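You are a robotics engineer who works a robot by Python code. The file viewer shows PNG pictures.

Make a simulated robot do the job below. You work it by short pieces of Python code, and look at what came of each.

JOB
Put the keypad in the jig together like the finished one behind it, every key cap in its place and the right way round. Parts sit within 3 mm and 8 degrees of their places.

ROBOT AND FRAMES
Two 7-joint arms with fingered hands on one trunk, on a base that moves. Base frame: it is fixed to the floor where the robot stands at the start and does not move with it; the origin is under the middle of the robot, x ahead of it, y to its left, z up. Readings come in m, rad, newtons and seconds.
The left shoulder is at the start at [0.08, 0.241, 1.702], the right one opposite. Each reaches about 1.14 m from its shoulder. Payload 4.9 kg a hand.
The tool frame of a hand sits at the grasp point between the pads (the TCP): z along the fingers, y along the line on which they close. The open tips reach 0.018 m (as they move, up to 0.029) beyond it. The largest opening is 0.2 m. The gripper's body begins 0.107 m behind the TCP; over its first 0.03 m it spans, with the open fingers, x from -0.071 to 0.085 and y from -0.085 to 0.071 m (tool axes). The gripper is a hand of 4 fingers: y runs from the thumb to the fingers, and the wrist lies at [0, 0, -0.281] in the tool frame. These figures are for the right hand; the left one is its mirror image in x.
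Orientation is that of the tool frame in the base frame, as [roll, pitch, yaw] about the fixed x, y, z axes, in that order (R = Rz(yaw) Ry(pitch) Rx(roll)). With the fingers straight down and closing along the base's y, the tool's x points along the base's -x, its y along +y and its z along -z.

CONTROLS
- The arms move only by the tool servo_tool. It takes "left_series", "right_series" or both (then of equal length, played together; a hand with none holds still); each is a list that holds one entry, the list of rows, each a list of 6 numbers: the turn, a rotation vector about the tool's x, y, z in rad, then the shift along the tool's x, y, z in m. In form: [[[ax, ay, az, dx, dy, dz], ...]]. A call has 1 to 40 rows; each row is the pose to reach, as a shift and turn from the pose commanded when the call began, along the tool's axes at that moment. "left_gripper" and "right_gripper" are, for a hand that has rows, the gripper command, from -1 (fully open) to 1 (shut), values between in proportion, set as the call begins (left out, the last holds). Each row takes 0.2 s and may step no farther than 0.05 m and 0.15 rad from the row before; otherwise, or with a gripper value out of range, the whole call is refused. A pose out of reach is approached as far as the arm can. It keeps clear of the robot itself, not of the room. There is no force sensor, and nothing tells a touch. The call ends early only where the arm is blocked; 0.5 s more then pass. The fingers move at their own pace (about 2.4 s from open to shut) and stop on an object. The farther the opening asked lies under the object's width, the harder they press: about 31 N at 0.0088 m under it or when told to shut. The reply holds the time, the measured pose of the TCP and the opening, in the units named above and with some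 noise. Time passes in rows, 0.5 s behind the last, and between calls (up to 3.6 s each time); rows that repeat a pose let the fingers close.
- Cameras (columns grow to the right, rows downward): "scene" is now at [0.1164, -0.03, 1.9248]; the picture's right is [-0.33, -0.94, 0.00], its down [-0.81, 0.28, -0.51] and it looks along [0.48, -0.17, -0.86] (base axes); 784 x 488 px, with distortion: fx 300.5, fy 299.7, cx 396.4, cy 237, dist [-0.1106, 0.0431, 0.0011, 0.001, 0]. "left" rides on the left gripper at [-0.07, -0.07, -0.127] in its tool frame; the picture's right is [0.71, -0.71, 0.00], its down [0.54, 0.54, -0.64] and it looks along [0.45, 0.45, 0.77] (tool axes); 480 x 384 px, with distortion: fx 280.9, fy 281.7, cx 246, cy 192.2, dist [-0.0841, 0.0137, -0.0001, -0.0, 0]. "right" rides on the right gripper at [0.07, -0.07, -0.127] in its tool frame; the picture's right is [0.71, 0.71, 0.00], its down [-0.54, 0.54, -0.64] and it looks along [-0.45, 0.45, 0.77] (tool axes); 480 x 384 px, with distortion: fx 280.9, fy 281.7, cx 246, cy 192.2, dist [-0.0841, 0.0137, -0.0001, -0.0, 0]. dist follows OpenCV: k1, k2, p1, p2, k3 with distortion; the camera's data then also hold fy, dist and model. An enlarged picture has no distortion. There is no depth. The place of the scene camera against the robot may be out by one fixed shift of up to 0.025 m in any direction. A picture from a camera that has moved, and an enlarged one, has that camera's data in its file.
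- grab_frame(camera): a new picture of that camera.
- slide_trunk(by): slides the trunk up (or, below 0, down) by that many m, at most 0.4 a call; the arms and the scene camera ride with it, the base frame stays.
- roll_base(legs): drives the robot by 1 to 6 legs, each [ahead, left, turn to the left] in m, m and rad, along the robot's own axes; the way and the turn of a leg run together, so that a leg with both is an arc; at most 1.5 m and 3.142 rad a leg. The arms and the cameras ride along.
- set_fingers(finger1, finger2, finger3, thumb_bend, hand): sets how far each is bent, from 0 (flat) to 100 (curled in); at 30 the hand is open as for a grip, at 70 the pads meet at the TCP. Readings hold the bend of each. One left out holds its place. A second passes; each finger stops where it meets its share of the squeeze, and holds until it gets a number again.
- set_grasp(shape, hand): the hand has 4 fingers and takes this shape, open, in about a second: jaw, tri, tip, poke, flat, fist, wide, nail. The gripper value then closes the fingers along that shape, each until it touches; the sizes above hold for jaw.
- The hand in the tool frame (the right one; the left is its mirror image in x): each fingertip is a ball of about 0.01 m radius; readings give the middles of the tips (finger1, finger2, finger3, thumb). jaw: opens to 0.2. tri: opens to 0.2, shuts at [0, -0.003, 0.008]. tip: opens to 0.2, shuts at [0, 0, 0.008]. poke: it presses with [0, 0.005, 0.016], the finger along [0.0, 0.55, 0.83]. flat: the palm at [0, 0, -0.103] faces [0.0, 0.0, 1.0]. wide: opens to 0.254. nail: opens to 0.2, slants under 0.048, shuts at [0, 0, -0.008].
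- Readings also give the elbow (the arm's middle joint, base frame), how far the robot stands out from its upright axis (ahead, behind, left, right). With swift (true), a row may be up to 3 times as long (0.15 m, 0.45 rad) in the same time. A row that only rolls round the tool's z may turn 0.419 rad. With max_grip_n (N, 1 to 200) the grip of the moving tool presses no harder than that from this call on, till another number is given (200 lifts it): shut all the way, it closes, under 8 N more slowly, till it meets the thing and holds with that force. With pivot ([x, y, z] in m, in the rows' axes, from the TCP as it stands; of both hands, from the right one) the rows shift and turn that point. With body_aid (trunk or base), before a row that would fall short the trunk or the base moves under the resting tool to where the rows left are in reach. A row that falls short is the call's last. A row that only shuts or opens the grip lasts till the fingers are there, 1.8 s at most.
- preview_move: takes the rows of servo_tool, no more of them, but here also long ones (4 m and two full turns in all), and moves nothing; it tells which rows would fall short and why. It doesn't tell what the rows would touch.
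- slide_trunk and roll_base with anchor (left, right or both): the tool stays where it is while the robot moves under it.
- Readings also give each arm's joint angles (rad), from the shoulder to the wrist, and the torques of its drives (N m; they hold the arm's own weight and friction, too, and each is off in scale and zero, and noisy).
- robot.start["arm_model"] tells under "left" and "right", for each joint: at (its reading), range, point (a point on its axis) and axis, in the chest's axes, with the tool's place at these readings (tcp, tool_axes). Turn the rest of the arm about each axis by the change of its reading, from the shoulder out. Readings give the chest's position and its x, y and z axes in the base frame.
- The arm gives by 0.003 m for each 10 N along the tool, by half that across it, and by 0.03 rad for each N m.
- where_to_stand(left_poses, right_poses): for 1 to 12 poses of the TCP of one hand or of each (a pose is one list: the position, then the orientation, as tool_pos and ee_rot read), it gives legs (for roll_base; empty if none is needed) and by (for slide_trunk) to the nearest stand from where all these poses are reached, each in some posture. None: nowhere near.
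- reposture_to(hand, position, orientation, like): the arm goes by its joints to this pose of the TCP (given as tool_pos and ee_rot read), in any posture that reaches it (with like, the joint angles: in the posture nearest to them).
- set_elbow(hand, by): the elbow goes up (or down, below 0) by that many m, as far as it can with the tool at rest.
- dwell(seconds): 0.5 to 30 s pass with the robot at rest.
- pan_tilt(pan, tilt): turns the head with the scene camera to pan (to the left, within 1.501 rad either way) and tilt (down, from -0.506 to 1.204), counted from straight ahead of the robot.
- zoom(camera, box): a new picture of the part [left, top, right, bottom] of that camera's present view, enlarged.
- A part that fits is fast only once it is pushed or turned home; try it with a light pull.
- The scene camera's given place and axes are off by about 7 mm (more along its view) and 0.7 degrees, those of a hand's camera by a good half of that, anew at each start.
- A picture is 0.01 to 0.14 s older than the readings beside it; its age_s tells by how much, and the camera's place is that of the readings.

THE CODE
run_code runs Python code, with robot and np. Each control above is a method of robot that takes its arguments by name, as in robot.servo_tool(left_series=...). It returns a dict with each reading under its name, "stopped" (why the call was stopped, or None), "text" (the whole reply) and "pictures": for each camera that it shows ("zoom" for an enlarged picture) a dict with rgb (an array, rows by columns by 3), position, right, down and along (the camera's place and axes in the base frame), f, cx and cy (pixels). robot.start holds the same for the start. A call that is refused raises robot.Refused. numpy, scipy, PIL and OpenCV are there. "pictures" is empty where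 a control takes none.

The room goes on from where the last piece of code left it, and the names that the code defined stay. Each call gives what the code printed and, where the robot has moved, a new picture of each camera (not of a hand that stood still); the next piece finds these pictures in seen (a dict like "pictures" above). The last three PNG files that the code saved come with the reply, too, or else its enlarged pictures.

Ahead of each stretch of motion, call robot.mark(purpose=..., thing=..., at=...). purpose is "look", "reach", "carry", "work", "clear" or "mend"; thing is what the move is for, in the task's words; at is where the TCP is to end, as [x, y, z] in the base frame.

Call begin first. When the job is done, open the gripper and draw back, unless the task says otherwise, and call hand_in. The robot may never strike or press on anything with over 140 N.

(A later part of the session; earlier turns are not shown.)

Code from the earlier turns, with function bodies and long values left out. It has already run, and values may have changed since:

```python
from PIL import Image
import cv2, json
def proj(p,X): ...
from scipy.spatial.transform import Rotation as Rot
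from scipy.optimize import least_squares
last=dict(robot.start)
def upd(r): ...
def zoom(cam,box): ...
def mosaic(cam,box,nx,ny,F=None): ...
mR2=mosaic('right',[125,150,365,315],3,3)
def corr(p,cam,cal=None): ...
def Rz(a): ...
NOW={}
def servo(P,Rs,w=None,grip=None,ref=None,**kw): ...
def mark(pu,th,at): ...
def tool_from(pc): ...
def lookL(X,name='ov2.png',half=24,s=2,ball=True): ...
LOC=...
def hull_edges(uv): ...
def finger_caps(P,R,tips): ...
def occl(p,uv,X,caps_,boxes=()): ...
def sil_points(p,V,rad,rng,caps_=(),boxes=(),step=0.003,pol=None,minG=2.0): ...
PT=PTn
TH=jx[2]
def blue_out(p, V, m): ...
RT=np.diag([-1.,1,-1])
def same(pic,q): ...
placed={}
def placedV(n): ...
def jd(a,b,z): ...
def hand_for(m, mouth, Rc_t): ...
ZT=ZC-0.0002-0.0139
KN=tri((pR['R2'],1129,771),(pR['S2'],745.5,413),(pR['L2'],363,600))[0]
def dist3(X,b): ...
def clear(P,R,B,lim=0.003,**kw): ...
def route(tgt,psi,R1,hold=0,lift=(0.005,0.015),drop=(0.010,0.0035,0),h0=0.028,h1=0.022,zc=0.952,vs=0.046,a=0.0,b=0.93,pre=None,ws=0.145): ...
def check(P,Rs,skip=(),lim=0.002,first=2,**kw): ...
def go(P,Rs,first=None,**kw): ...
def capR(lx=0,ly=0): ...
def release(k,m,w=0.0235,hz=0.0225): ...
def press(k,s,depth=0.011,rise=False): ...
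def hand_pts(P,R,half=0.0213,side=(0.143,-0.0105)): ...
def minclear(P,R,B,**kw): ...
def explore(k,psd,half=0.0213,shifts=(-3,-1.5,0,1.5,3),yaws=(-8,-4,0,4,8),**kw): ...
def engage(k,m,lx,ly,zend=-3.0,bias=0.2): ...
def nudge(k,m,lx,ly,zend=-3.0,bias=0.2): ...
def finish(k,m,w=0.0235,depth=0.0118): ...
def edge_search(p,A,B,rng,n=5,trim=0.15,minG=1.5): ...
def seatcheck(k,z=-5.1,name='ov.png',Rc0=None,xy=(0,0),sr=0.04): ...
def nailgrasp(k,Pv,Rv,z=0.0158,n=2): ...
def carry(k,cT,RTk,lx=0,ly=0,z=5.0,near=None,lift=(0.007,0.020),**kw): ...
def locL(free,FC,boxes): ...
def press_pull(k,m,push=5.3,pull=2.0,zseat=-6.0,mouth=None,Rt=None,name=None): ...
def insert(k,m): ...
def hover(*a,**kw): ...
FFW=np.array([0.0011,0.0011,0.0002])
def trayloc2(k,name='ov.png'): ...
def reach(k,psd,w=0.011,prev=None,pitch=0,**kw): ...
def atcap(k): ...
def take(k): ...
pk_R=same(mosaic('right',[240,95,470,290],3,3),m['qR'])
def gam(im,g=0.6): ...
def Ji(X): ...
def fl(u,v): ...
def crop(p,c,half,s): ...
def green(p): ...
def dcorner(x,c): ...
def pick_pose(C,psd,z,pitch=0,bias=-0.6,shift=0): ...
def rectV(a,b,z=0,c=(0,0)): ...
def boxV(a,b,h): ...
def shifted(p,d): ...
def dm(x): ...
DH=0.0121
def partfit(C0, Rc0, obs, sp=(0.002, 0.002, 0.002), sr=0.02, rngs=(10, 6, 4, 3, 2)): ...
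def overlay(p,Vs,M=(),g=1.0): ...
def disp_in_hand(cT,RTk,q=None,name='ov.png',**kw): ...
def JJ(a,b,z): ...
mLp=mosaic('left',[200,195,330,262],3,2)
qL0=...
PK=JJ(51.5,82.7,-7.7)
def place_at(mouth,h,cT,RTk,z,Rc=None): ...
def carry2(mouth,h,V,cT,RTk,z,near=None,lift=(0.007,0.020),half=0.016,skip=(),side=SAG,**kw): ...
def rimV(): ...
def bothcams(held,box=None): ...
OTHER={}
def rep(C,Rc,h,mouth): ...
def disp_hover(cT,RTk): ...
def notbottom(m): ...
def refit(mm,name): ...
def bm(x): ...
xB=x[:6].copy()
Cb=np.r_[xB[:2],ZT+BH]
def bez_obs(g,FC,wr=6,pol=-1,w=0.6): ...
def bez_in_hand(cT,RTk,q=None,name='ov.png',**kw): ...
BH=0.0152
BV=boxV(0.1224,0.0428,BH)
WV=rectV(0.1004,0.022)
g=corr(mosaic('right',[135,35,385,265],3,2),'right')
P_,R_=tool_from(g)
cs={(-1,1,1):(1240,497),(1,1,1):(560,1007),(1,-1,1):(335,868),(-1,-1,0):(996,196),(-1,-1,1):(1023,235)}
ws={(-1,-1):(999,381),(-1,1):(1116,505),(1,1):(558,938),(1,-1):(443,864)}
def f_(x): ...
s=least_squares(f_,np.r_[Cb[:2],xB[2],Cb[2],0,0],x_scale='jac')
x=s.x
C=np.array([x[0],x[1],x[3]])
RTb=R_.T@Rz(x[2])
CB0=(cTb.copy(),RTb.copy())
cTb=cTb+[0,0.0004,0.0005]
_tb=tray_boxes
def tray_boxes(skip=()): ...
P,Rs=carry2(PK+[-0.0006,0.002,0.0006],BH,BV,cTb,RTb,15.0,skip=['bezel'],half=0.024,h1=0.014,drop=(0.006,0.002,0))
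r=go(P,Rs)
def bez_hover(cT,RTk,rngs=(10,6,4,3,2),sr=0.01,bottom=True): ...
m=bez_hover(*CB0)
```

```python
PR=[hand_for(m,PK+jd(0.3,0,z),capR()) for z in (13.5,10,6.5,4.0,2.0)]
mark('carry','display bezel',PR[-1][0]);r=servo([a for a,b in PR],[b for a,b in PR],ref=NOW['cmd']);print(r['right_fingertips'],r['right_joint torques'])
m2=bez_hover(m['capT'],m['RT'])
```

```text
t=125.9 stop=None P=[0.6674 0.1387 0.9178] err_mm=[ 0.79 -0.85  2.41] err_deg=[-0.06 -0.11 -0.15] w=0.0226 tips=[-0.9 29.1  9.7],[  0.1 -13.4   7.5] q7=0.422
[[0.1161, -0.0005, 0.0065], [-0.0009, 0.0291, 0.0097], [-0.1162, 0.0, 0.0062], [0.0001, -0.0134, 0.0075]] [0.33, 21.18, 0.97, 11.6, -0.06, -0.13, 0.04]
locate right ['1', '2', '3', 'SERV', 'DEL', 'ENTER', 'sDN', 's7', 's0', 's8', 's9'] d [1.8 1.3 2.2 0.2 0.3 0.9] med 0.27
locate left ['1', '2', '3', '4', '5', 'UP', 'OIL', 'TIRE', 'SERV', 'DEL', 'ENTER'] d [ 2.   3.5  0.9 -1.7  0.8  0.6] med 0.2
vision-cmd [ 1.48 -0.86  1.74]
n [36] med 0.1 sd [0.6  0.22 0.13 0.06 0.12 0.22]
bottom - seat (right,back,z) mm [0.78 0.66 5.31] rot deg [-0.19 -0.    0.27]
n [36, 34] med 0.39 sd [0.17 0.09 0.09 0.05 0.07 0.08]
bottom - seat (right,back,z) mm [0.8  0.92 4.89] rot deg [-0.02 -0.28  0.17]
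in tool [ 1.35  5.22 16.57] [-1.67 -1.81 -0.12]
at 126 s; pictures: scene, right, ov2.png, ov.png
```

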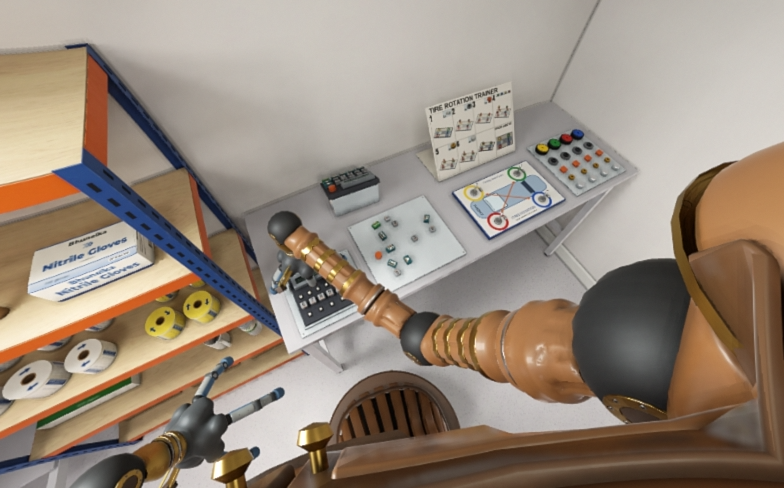

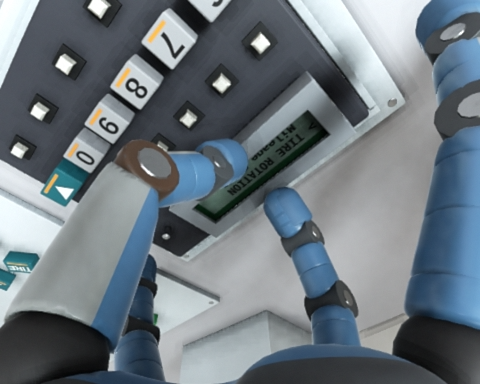

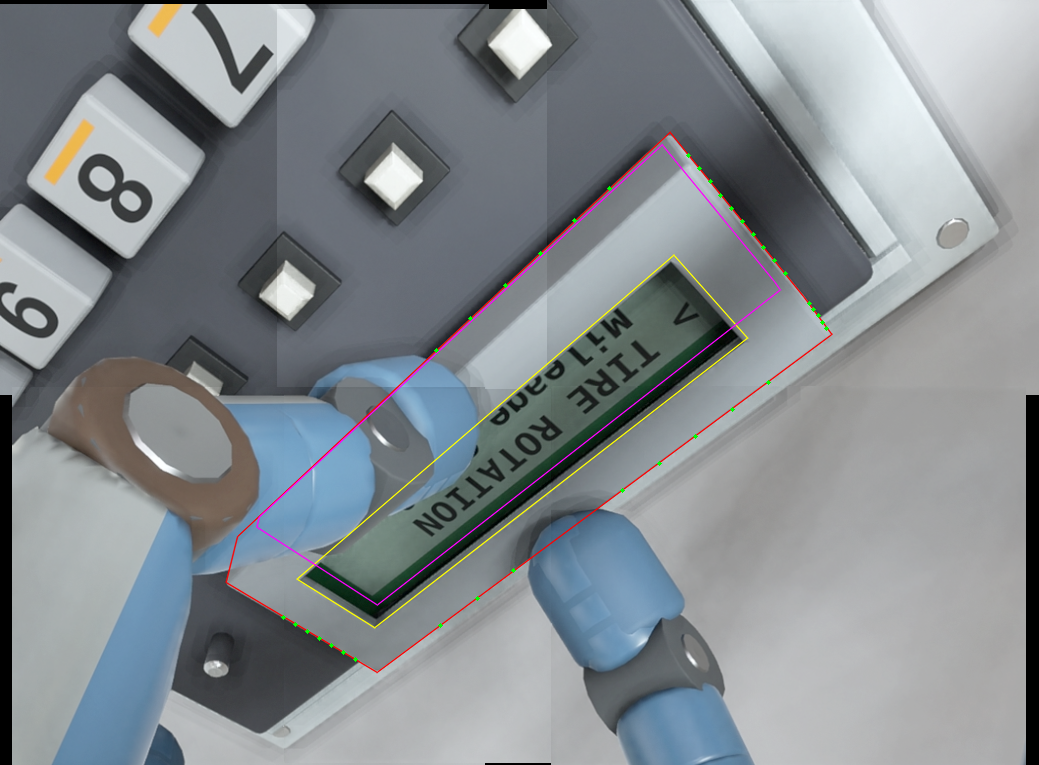

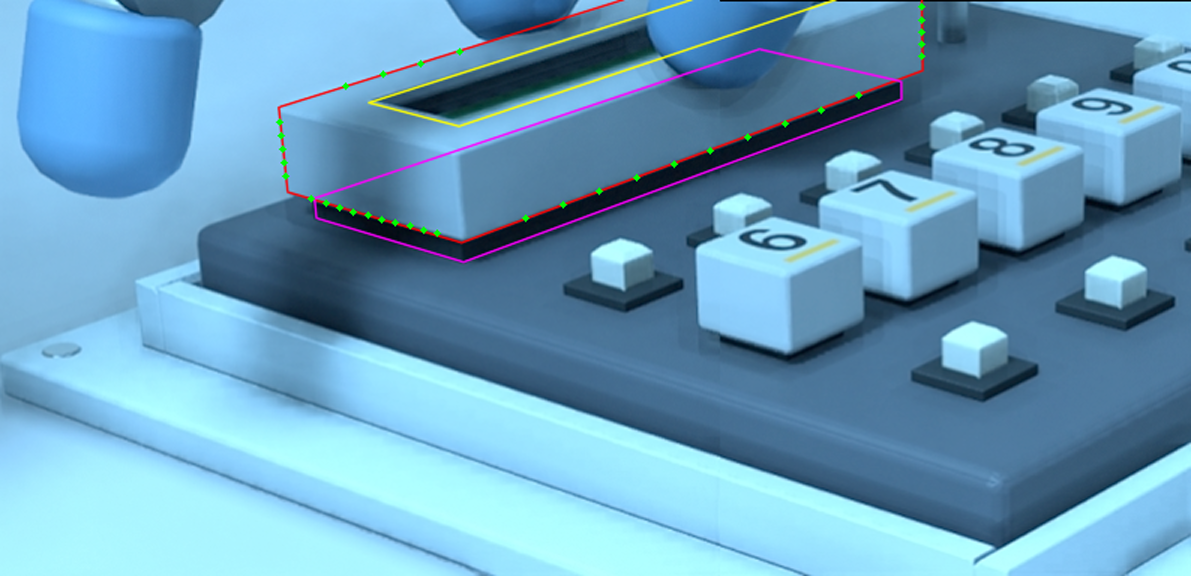

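```python
PR=[hand_for(m2,PK+jd(0.15,-0.35,z),capR()) for z in (7.0,6.6,5.0,3.6)]
mark('carry','display bezel',PR[-1][0]);r=servo([a for a,b in PR],[b for a,b in PR],ref=NOW['cmd']);print(r['right_fingertips'],r['right_joint torques'])
m3=bez_hover(m2['capT'],m2['RT'],sr=0.02,rngs=(14,10,6,4,3,2))
```

```text
t=127.1 stop=None P=[0.6645 0.139  0.914 ] err_mm=[-0.69 -0.79 -0.09] err_deg=[ 0.41 -0.33 -0.06] w=0.0226 tips=[-0.9 29.1  9.7],[  0.3 -14.5   7.4] q7=0.424
[[0.1161, -0.0005, 0.0065], [-0.0009, 0.0291, 0.0097], [-0.1162, 0.0, 0.0062], [0.0003, -0.0145, 0.0074]] [0.3, 19.86, 0.73, 11.17, 0.05, -0.84, 0.03]
locate right ['1', '2', '3', 'TIRE', 'SERV', 'DEL', 'ENTER', 'sDN', 's7', 's0', 's8', 's9'] d [0.1 0.6 2.8 0.4 2.3 0.6] med 0.25
locate left ['1', '2', '3', '4', '5', 'UP', 'OIL', 'TIRE', 'SERV', 'DEL', 'ENTER'] d [ 2.1  3.3  0.8 -1.5  0.8  0.5] med 0.22
vision-cmd [ 1.29 -1.67  0.96]
n [37] med 0.05 sd [0.52 0.22 0.13 0.06 0.12 0.21]
bottom - seat (right,back,z) mm [ 0.47 -0.66  3.39] rot deg [-0.41  1.72  0.12]
n [37, 36] med 0.38 sd [0.18 0.08 0.1  0.05 0.07 0.07]
bottom - seat (right,back,z) mm [ 0.49 -0.34  2.87] rot deg [ 0.06  1.37 -0.08]
in tool [ 1.31  5.44 16.57] [-1.96 -0.79 -0.26]
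at 127 s; pictures: scene, ov2.png, ov.png
```

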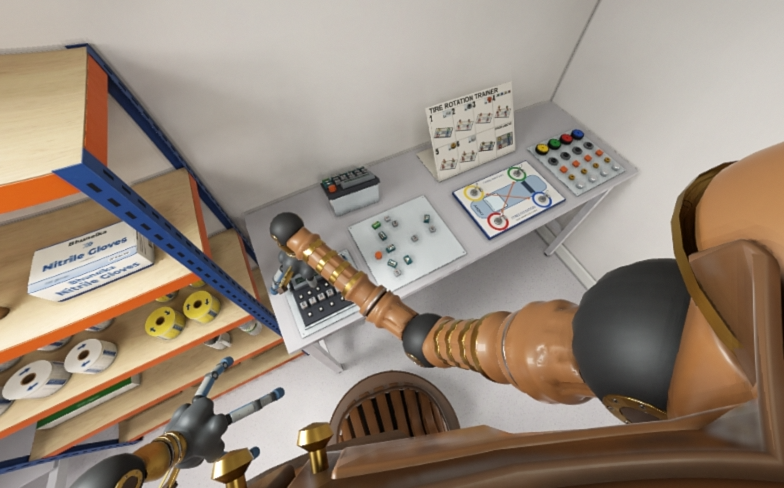

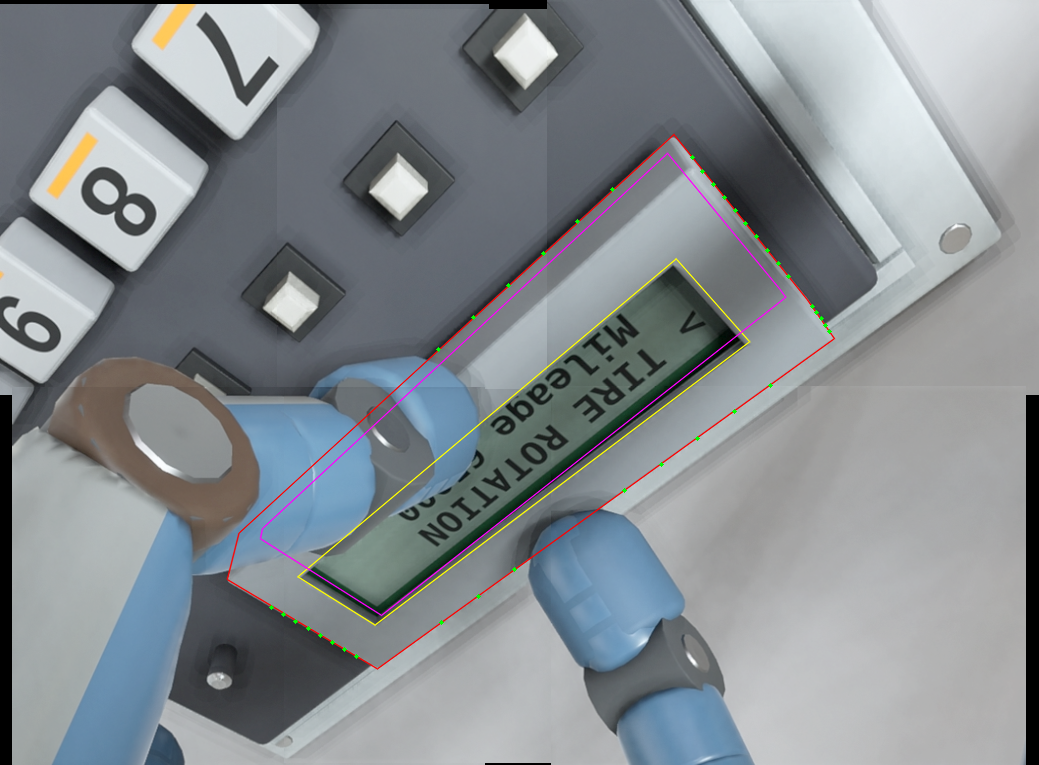

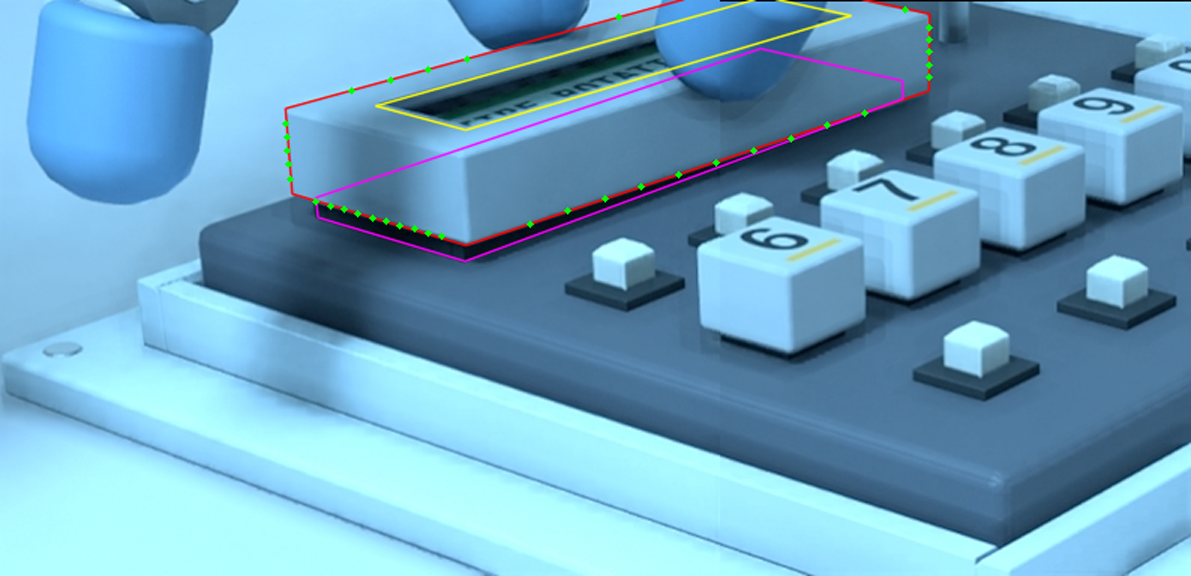

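```python
c0,R0=NOW['cmd'];P=[c0+jd(*d) for d in((-0.9,0.1,1.2),(-1.4,0.2,0.8),(-1.3,0.2,-1.2),(-0.9,0.2,-2.6))]
mark('carry','display bezel',P[-1]);r=servo(P,[R0]*4,ref=NOW['cmd']);print(r['right_fingertips'],r['right_joint torques'])
m4=bez_hover(m3['capT'],m2['RT'],sr=0.02,rngs=(14,10,6,4,3,2))
```

```text
t=128.1 stop=None P=[0.6659 0.1407 0.9144] err_mm=[ 0.63 -0.05  2.87] err_deg=[ 0.15 -0.48 -0.03] w=0.0226 tips=[-0.9 29.1  9.7],[ -0.4 -15.3   8.5] q7=0.426
[[0.1161, -0.0005, 0.0065], [-0.0009, 0.0291, 0.0097], [-0.1162, 0.0, 0.0062], [-0.0004, -0.0153, 0.0085]] [-0.43, 21.19, 0.27, 11.62, 0.28, 0.05, 0.08]
locate right ['1', '2', '3', 'TIRE', 'SERV', 'DEL', 'ENTER', 'sDN', 's7', 's0', 's8', 's9'] d [ 3.5 -0.1  2.  -0.8  1.   1.6] med 0.26
locate left ['1', '2', '3', '4', '5', 'UP', 'OIL', 'TIRE', 'SERV', 'DEL', 'ENTER'] d [ 2.   3.4  1.  -1.7  0.7  0.3] med 0.19
vision-cmd [ 1.31 -1.46  1.9 ]
n [37] med 0.07 sd [0.53 0.22 0.13 0.06 0.12 0.21]
bottom - seat (right,back,z) mm [-0.26 -0.45  1.64] rot deg [-0.46  0.36  0.19]
n [37, 40] med 0.31 sd [0.16 0.07 0.08 0.04 0.07 0.05]
bottom - seat (right,back,z) mm [-0.23 -0.06  1.02] rot deg [0.2  0.11 0.1 ]
in tool [ 1.3   5.44 16.75] [-1.75 -1.87 -0.11]
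at 128 s; pictures: scene, ov2.png, ov.png
```

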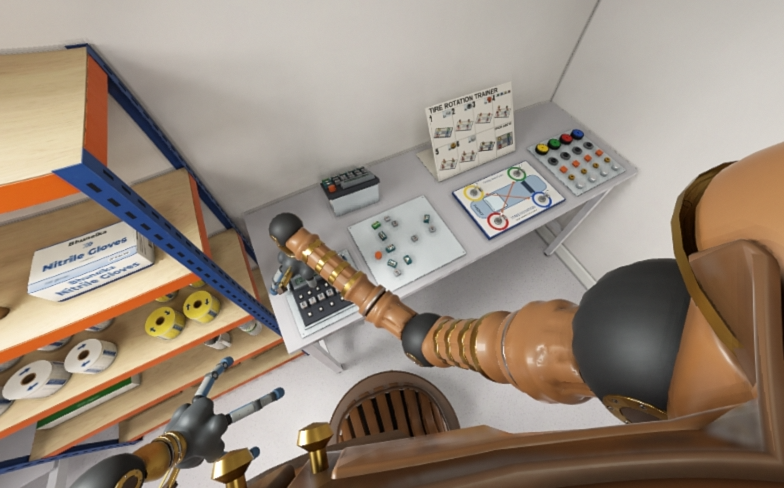

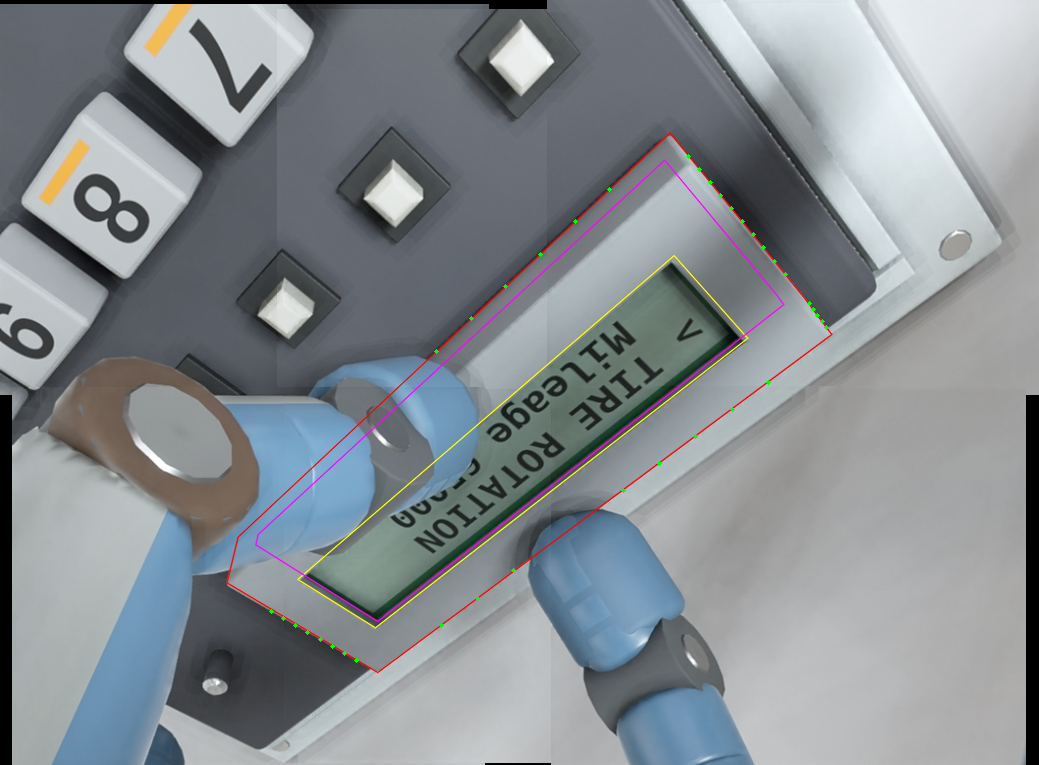

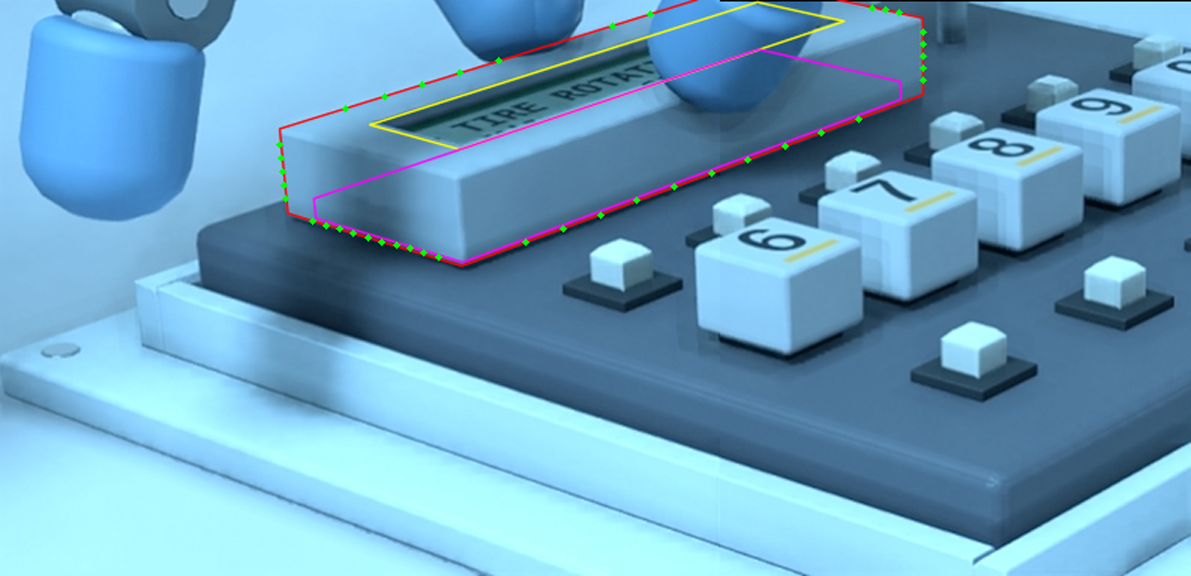

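```python
c0,R0=NOW['cmd'];P=[c0+jd(0.2,0,z) for z in(-2.5,-5.5,-5.5,-0.5,4.3)]
mark('work','display bezel',P[-1]);r=servo(P,[R0]*5,ref=NOW['cmd']);print(r['right_fingertips'],r['right_joint torques'])
m5=bez_hover(m4['capT'],m4['RT'],sr=0.02,rngs=(14,10,6,4,3,2))
```

```text
t=129.3 stop=None P=[0.6667 0.1394 0.9124] err_mm=[ 1.39 -1.13 -3.38] err_deg=[-0.17 -0.45 -0.08] w=0.0225 tips=[-0.9 29.1  9.7],[  0.1 -13.4   8.1] q7=0.428
[[0.1161, -0.0005, 0.0065], [-0.0009, 0.0291, 0.0097], [-0.1162, 0.0, 0.0062], [0.0001, -0.0134, 0.0081]] [0.46, 24.19, 0.64, 14.24, 0.07, -0.66, 0.13]
locate right ['1', '2', '3', 'TIRE', 'SERV', 'DEL', 'ENTER', 'sDN', 's7', 's0', 's8', 's9'] d [ 3.9  1.1  2.4 -0.2  1.  -0.2] med 0.26
locate left ['1', '2', '3', '4', '5', 'UP', 'OIL', 'TIRE', 'SERV', 'DEL', 'ENTER'] d [ 0.1  1.   2.6 -1.3 -0.2  0.7] med 0.17
vision-cmd [ 1.5  -1.2  -3.02]
n [36] med 0.1 sd [0.58 0.23 0.13 0.06 0.13 0.23]
bottom - seat (right,back,z) mm [-0.19 -0.38  1.05] rot deg [-0.07  0.28  0.22]
n [36, 37] med 0.44 sd [0.18 0.08 0.1  0.04 0.08 0.07]
bottom - seat (right,back,z) mm [-0.18 -0.12  0.64] rot deg [-0.08 -0.06  0.1 ]
in tool [ 1.35  5.25 16.48] [-1.98 -1.79 -0.09]
at 129 s; pictures: scene, ov2.png, ov.png
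```

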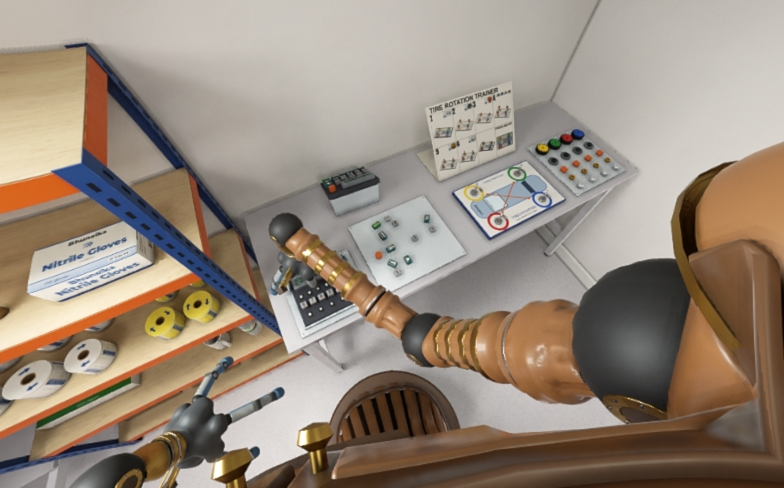

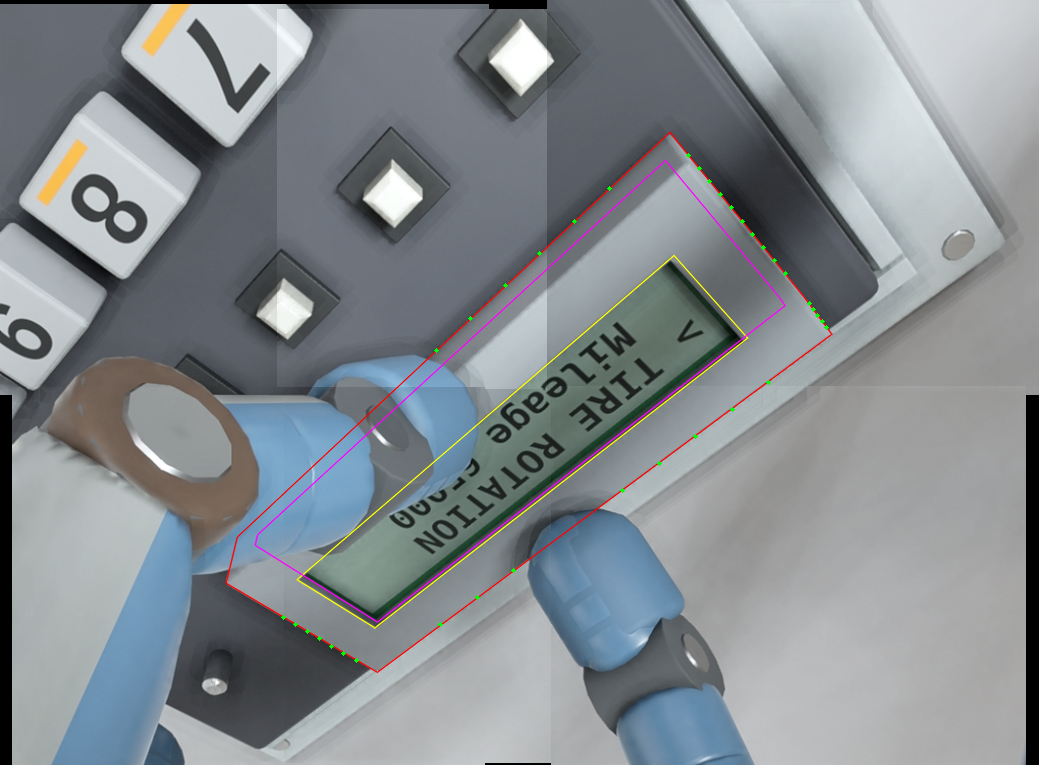

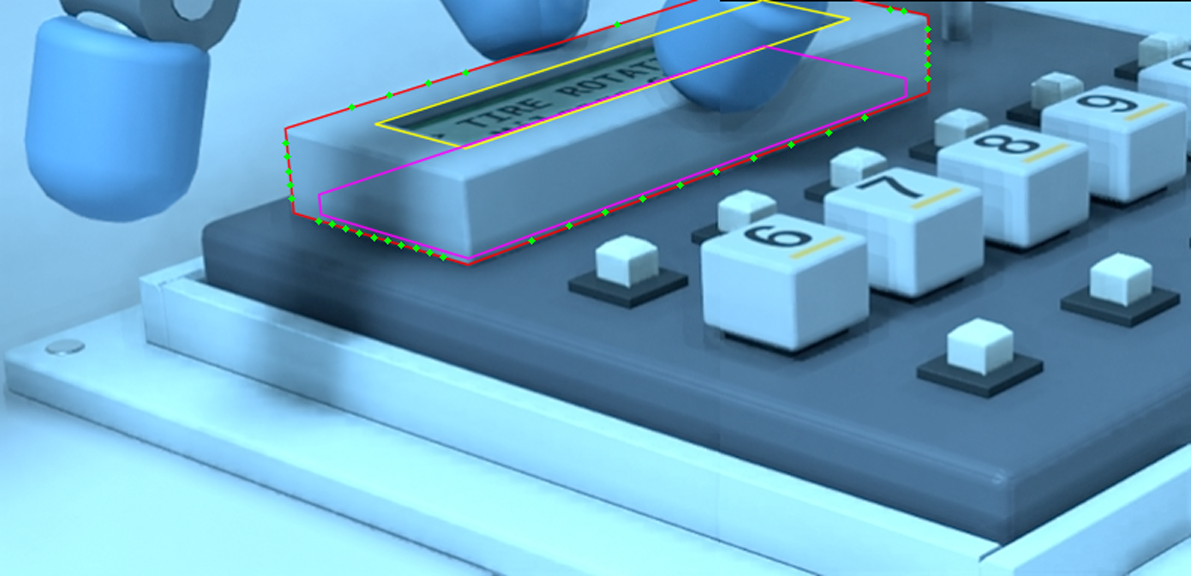

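```python
placed['bezel']=PK+[0,0,BH+0.0005];OTHER['bezel']=BV@Rz(TH).T+placed['bezel'];OTHER.pop('disp')
pr=corr(NOW['pic'],'right');u,v=proj(pr,JJ(149.3,82.9,-3))[0];sR=same(zoom('right',[u-20,v-16,u+20,v+16]),m5['qR'])
sL=same(lookL(JJ(149.3,82.9,-3),name=None,half=10),m5['qL'])
def cylV(r,z0,z1,r1=None,n=24):
    a=np.arange(n)/n*2*np.pi;r1=r if r1 is None else r1
    return np.vstack([np.c_[r*np.cos(a),r*np.sin(a),np.full(n,z0)],np.c_[r1*np.cos(a),r1*np.sin(a),np.full(n,z1)]])
def shV(x): return np.vstack([cylV(x[2]/1000,-0.0077,x[3]/1000),cylV(x[4]/1000,x[5]/1000,x[5]/1000)[:24]])+JJ(x[0],x[1],0)
x=np.array([149.3,82.9,3.0,0.5,1.5,2.0])
u,v=proj(pk_R,JJ(149.3,82.9,-3))[0];sR2=crop(pk_R,(u,v),70,384/140)
T=[overlay(p_,[shV(x)],g=0.6) for p_ in(sR,sL,sR2)];print([t.shape for t in T])
Image.fromarray(np.hstack([t[:384] for t in T])).save('ov.png')
Ck=np.array(KN[:3])
for psd in range(-110,30,10):
    tgt,R1,cT=pick_pose(Ck,psd,0.0162,0)
    print(psd,clear(tgt,R1,tray_boxes(['knob']),lim=0.006,half=0.018),sum([clear(tgt,R1,tray_boxes(['knob']),lim=0.006,half=0.011,side=sd) for sd in((0.135,-0.004),(0.127,0.002),(0.115,0.006))],[]))
```

```text
[(384, 480, 3), (384, 480, 3), (384, 384, 3)]
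-110 [] []
-100 [] ['f1-ENTER:2.3']
-90 [] []
-80 [] []
-70 [] []
-60 [] []
-50 [] []
-40 [] []
-30 [] ['f3-UP:2.3']
-20 [] ['f1-housing:1.3', 'f1-housing:3.7', 'f3-UP:5.0']
-10 [] ['f1-housing:3.8', 'f1-housing:-2.2', 'f1-housing:-4.2']
0 ['f1-shaft:0.7'] ['f1-housing:3.8', 'f1-shaft:-4.4', 'f1-housing:-2.2', 'f1-shaft:1.9', 'f1-housing:-6.2']
10 [] ['f1-housing:3.8', 'f1-housing:-2.2', 'f1-housing:-6.2']
20 ['f1-sUP:2.8'] ['f1-housing:3.8', 'f1-sUP:-3.8', 'f1-housing:-2.2', 'f1-sUP:-1.8', 'f1-housing:-6.2']
at 129 s; pictures: ov.png
```

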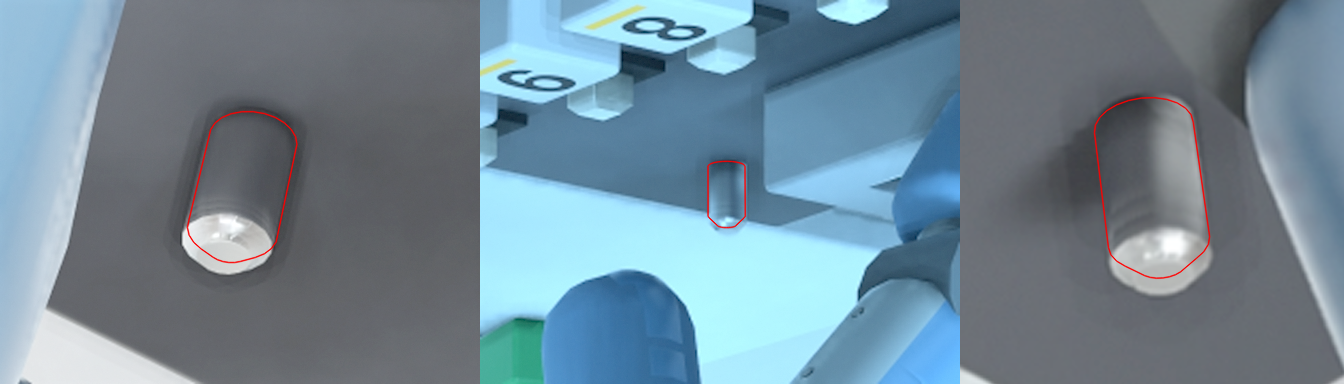

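```python
SH=JJ(149.3,82.9,3.0);PT['shaft']=SH
c0,R0=NOW['cmd'];P=[c0-[0,0,0.0015]]*2+[c0+[0,0,0.004],c0+[0,0,0.014]]
mark('clear','display bezel',P[-1]);r=servo(P,[R0]*4,w=0.048,ref=NOW['cmd'])
psd=-47;tgt,R1,cT=pick_pose(Ck,psd,0.0185,0,bias=-0.8);tgt=tgt+FFW
P,Rs=route(tgt,np.radians(psd),R1,hold=0,lift=(),h0=0.02,zc=0.955,drop=(0.009,0.003,0),h1=0.02)
check(P,Rs,skip=['knob'],lim=0.003,first=0,half=0.018)
mark('reach','knob',P[-1]);r=go(P,Rs,w=0.015)
q,Pv,Rv=trayloc2('knob',name='ov2.png')
KH=KN[2]-ZT;KV=cylV(0.011,-KH,0);gK=same(zoom('right',[200,120,300,200]),q)
Image.fromarray(cv2.resize(overlay(gK,[KV+Ck]),None,fx=2,fy=2,interpolation=cv2.INTER_CUBIC)).save('ov.png');print(r['right_fingertips'],Rv.T@(Ck-Pv)*1000,KH)
```

```text
t=130.6 stop=None P=[0.6666 0.1404 0.9301] err_mm=[ 1.3  -0.15  0.29] err_deg=[-0.12 -0.12 -0.03] w=0.0491 tips=[-0.6 33.8  8.6],[ -0.3 -33.8   8.1] q7=0.426
11 rows; near: {}
every row is in reach
t=133.2 stop=None P=[ 0.6893 -0.0968  0.8924] err_mm=[-1.29 -1.   -1.4 ] err_deg=[-0.13 -0.   -0.26] w=0.0146 tips=[-0.5 16.7  7.3],[  0.  -17.5   7.2] q7=0.988
seen ['ENTER', 'SERV', 'TIRE', 'UP', '2', '3'] off [] rms 0.22 vision-cmd [-0.31 -1.92 -0.91]
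[[0.1462, 0.0003, -0.0133], [-0.0005, 0.0167, 0.0073], [-0.1449, 0.0003, -0.0117], [0.0, -0.0175, 0.0072]] [-0.0057 -1.9903 17.7807] 0.016939796077084512
at 133 s; pictures: scene, right, ov2.png, ov.png
```

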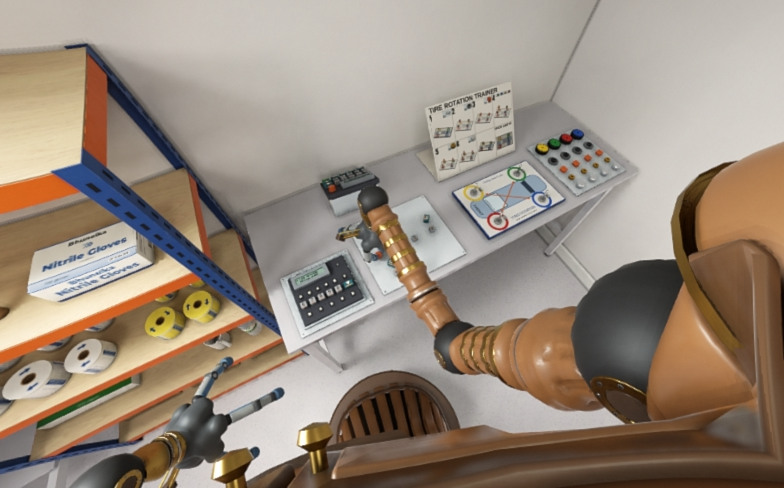

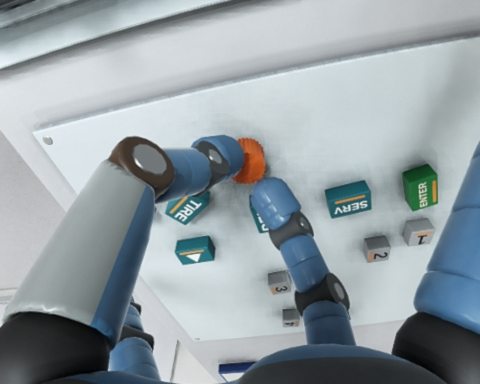

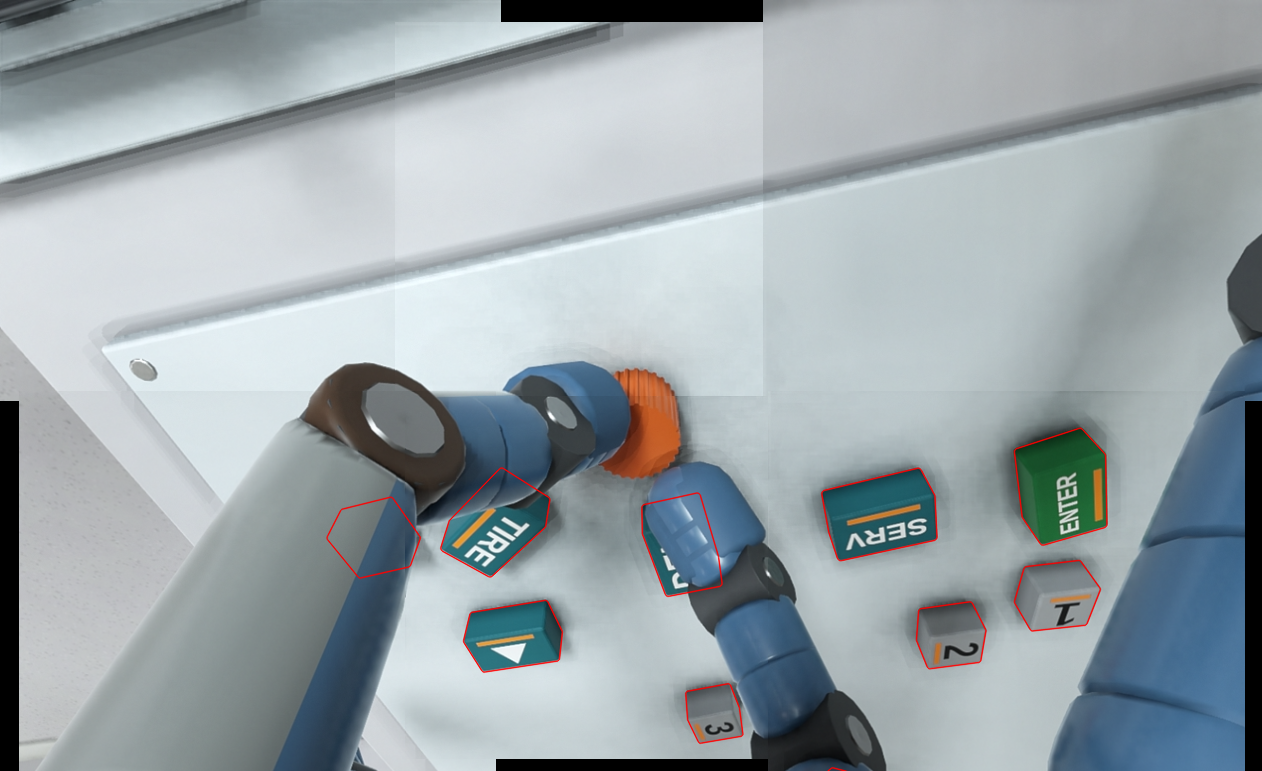

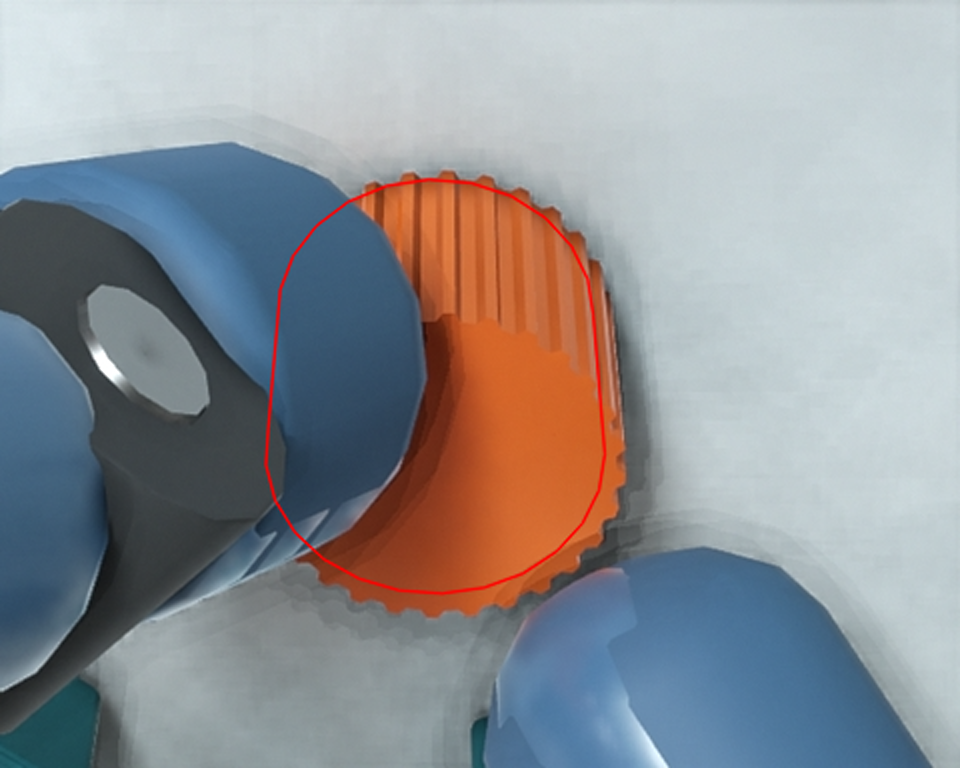

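```python
def orange_pts(p,C,cam='right',FC=(),boxes=(),R=0.022):
    a=p['rgb'].astype(np.float32);uv=proj(p,C)[0];rad=R*p['f']/np.linalg.norm(C-p['position'])
    k_=(a[...,0]-a[...,2])/(a[...,0]+a[...,2]+10);th=0.2 if cam!='left' else -0.12
    mk=(cv2.GaussianBlur(k_,(0,0),0.7)>th).astype(np.uint8);yy,xx=np.mgrid[:mk.shape[0],:mk.shape[1]];mk[(xx-uv[0])**2+(yy-uv[1])**2>rad**2]=0
    n,lab,st,_=cv2.connectedComponentsWithStats(mk);i=1+np.argmax(st[1:,4]);cnt=max(cv2.findContours((lab==i).astype(np.uint8),cv2.RETR_EXTERNAL,cv2.CHAIN_APPROX_NONE)[0],key=len)
    h=cv2.convexHull(cnt);pts=cnt[:,0].astype(float);d=np.array([cv2.pointPolygonTest(h,(float(u),float(v)),True) for u,v in pts]);pts=pts[d<0.6]
    if len(FC) or len(boxes): pts=pts[~occl(p,pts,C,FC,boxes)]
    return pts[::max(1,len(pts)//60)]
def hull_dist(p,V,pts):
    uv=proj(p,V);E=np.array(hull_edges(uv));a=uv[E[:,0]];d=uv[E[:,1]]-a;d/=np.linalg.norm(d,axis=1)[:,None];nn=np.c_[d[:,1],-d[:,0]]
    return (((pts[:,None]-a[None])*nn[None]).sum(2)).max(1)+0.5
FC=finger_caps(Pv,Rv,last['right_fingertips']);FC2=[(a,b,r_-0.001) for a,b,r_ in FC]
Ckm=Ck-[0,0,0.008];pL=same(mLp,qL0);pm=corr(mR2,'right')
OB=[(gK,orange_pts(gK,Ckm,FC=FC2)),(pL,orange_pts(pL,Ckm,'left')),(pm,orange_pts(pm,Ckm))]
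def kV(x): return cylV(x[2],-x[3],0,n=48)+[x[0],x[1],ZT+x[3]]
s=least_squares(lambda x:np.concatenate([hull_dist(shifted(p_,(0,0) if i==0 else x[2+2*i:4+2*i]),kV(x),pt) for i,(p_,pt) in enumerate(OB)]+[x[4:]/5]),np.r_[Ck[:2],0.012,0.0175,0,0,0,0],loss='cauchy',x_scale='jac');x=s.x
print(x[:2],x[2:4]*1000,x[4:],np.median(np.abs(s.fun)),[len(pt) for _,pt in OB])
Ck=np.array([x[0],x[1],ZT+x[3]]);KR,KH=x[2:4];KV=cylV(KR,-KH,0,n=48);print('in tool',Rv.T@(Ck-Pv)*1000)
im=overlay(gK,[KV+Ck])
for u,v in OB[0][1]: cv2.circle(im,(int(u),int(v)),1,(0,255,0),-1)
Image.fromarray(cv2.resize(im,None,fx=2,fy=2,interpolation=cv2.INTER_CUBIC)).save('ov.png')
```

```text
[ 0.6894 -0.0968] [11.9232 17.8936] [ 3.4201  0.205  -0.0799 -4.8617] 0.2663441823569949 [68, 64, 86]
in tool [ 0.0294 -1.3654 16.8288]
at 133 s; pictures: ov.png
```

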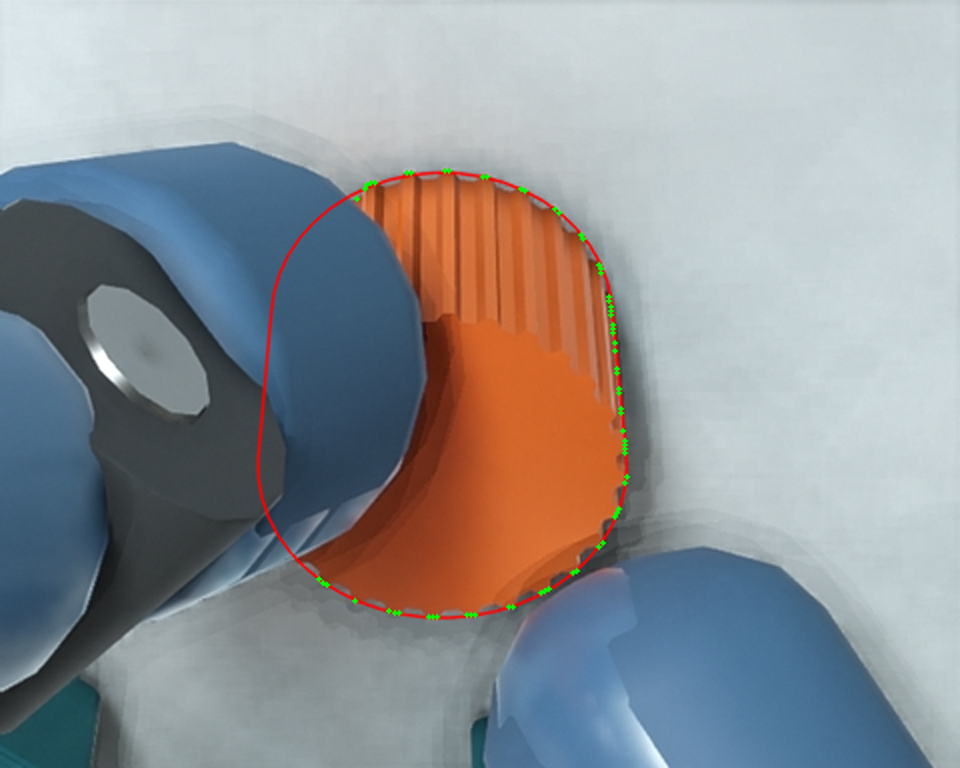

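```python
c0,R0=NOW['cmd'];d=np.array([0,0,-0.0007])
mark('reach','knob',c0+d);r=servo([c0+d]*2,[R0]*2,w=0.0,grip=200,ref=NOW['cmd']);print(r['right_fingertips'])
def knobfit(C0,Rc0,OB,sp=(.003,.003,.002),sr=0.02):
    def T(x): return KV@(Rc0@Rot.from_rotvec([x[0],x[1],0]).as_matrix()).T+C0+x[2:]
    x=np.zeros(5)
    for fs in(6,2,1):
        s=least_squares(lambda x:np.concatenate([hull_dist(p_,T(x),pt)/0.8 for p_,pt in OB]+[x[:2]/sr,x[2:]/np.array(sp)]),x,loss='cauchy',f_scale=fs,x_scale='jac');x=s.x
    print('n',[len(pt) for _,pt in OB],'med',np.median(np.abs(s.fun[:-5])).round(2),'sd',(np.sqrt(np.diag(np.linalg.inv(s.jac.T@s.jac)))*[57,57,1e3,1e3,1e3]).round(2))
    return C0+x[2:],Rc0@Rot.from_rotvec([x[0],x[1],0]).as_matrix()
def ptsim(p,Vs,pts,g=1.0):
    im=overlay(p,Vs,g=g)
    for u,v in pts: cv2.circle(im,(int(u),int(v)),1,(0,255,0),-1)
    return im
g=corr(zoom('right',[200,120,300,200]),'right');P_,R_=tool_from(g);FC2=[(a,b,r_-0.001) for a,b,r_ in finger_caps(P_,R_,last['right_fingertips'])]
C0=P_+R_@np.array([0,-0.001,0.0163]);pt=orange_pts(g,C0-[0,0,0.008],FC=FC2);C,Rc=knobfit(C0,R_@RT,[(g,pt)],sr=0.01)
cTk=R_.T@(C-P_);print(cTk*1000,np.degrees(Rot.from_matrix((R_@RT).T@Rc).as_rotvec()))
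Image.fromarray(cv2.resize(ptsim(g,[KV@Rc.T+C],pt),None,fx=2,fy=2,interpolation=cv2.INTER_CUBIC)).save('ov.png')
```

```text
t=134.7 stop=None P=[ 0.6897 -0.097   0.8933] err_mm=[-0.95 -1.18  0.15] err_deg=[-0.17 -0.13 -0.16] w=0.0004 tips=[-5.1 11.9  9. ],[  0.4 -11.4   7.8] q7=0.988
[[0.1286, 0.0003, -0.0004], [-0.0051, 0.0119, 0.009], [-0.1287, -0.0006, 0.0002], [0.0004, -0.0114, 0.0078]]
n [97] med 0.25 sd [0.83 0.67 0.04 0.46 0.55]
[-2.7112 -1.2345 17.2118] [-0.5586 -0.8974 -0.    ]
at 135 s; pictures: scene, right, ov.png
```

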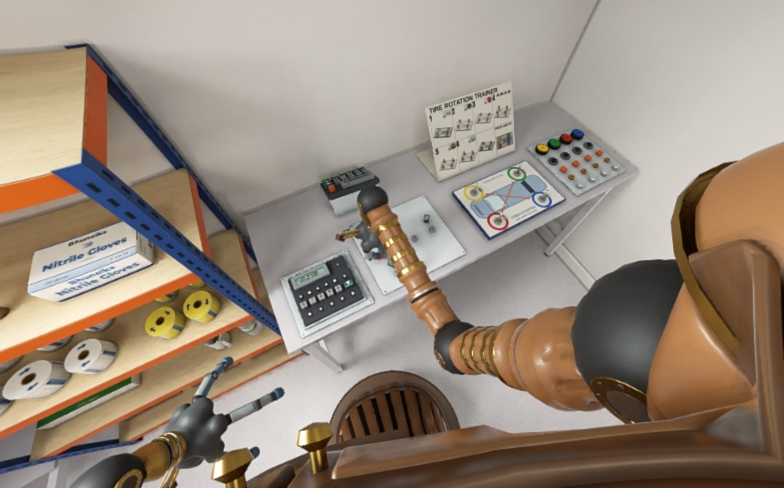

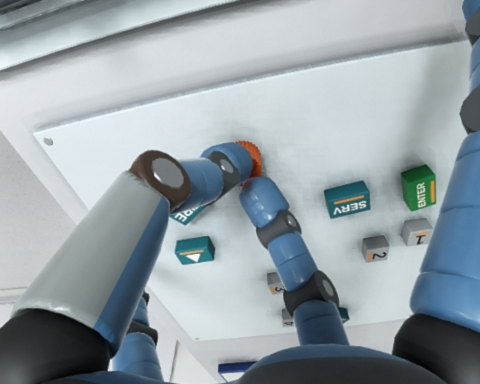

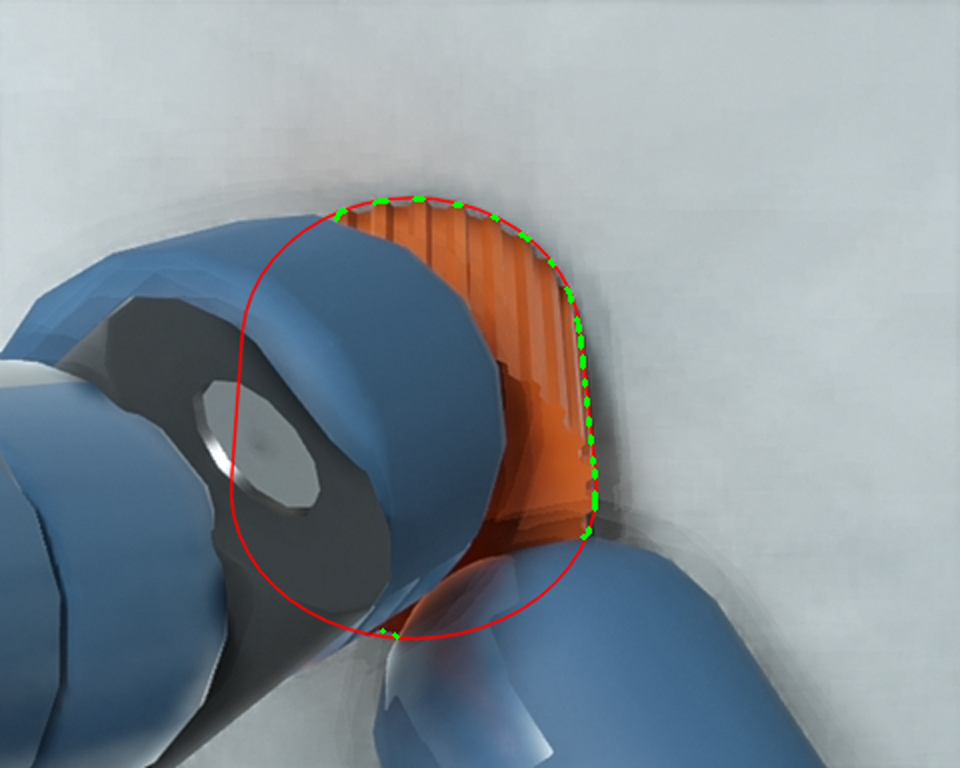

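```python
c0,R0=NOW['cmd'];P=[c0,c0+[0,0,0.001],c0+[0,0,0.005]]
mark('carry','knob',P[-1]);r=servo(P,[R0]*3,w=0.0,grip=12,ref=NOW['cmd']);print(r['right_fingertips'])
def knob_in_hand(cT,sr=0.02):
    g=corr(zoom('right',[200,120,300,200]),'right');P_,R_=tool_from(g);FC2=[(a,b,r_-0.001) for a,b,r_ in finger_caps(P_,R_,last['right_fingertips'])]
    C0=P_+R_@cT;pt=orange_pts(g,C0-[0,0,0.008],FC=FC2);C,Rc=knobfit(C0,R_@RT,[(g,pt)],sr=sr,sp=(.003,.003,.0006))
    c=R_.T@(C-P_);print(c*1000,np.degrees(Rot.from_matrix((R_@RT).T@Rc).as_rotvec()))
    Image.fromarray(cv2.resize(ptsim(g,[KV@Rc.T+C],pt),None,fx=2,fy=2,interpolation=cv2.INTER_CUBIC)).save('ov.png');return c,R_.T@Rc
cTk,RTk=knob_in_hand(cTk)
gl=lookL(NOW['P']-[0,0,0.022],name='ov2.png',half=11,ball=False)
```

```text
t=135.8 stop=None P=[ 0.6897 -0.0978  0.8978] err_mm=[-0.94 -2.01 -0.29] err_deg=[-0.14 -0.04 -0.33] w=0.0009 tips=[-5.1 11.9  9. ],[ 0.3 -9.9  8. ] q7=0.986
[[0.1141, 0.0001, 0.006], [-0.0051, 0.0119, 0.009], [-0.12, 0.0, 0.0054], [0.0003, -0.0099, 0.008]]
n [84] med 0.28 sd [0.74 0.54 0.06 0.64 0.92]
[-2.2148 -1.6202 16.4209] [-0.024  -2.4243  0.    ]
at 136 s; pictures: scene, right, ov.png, ov2.png
```

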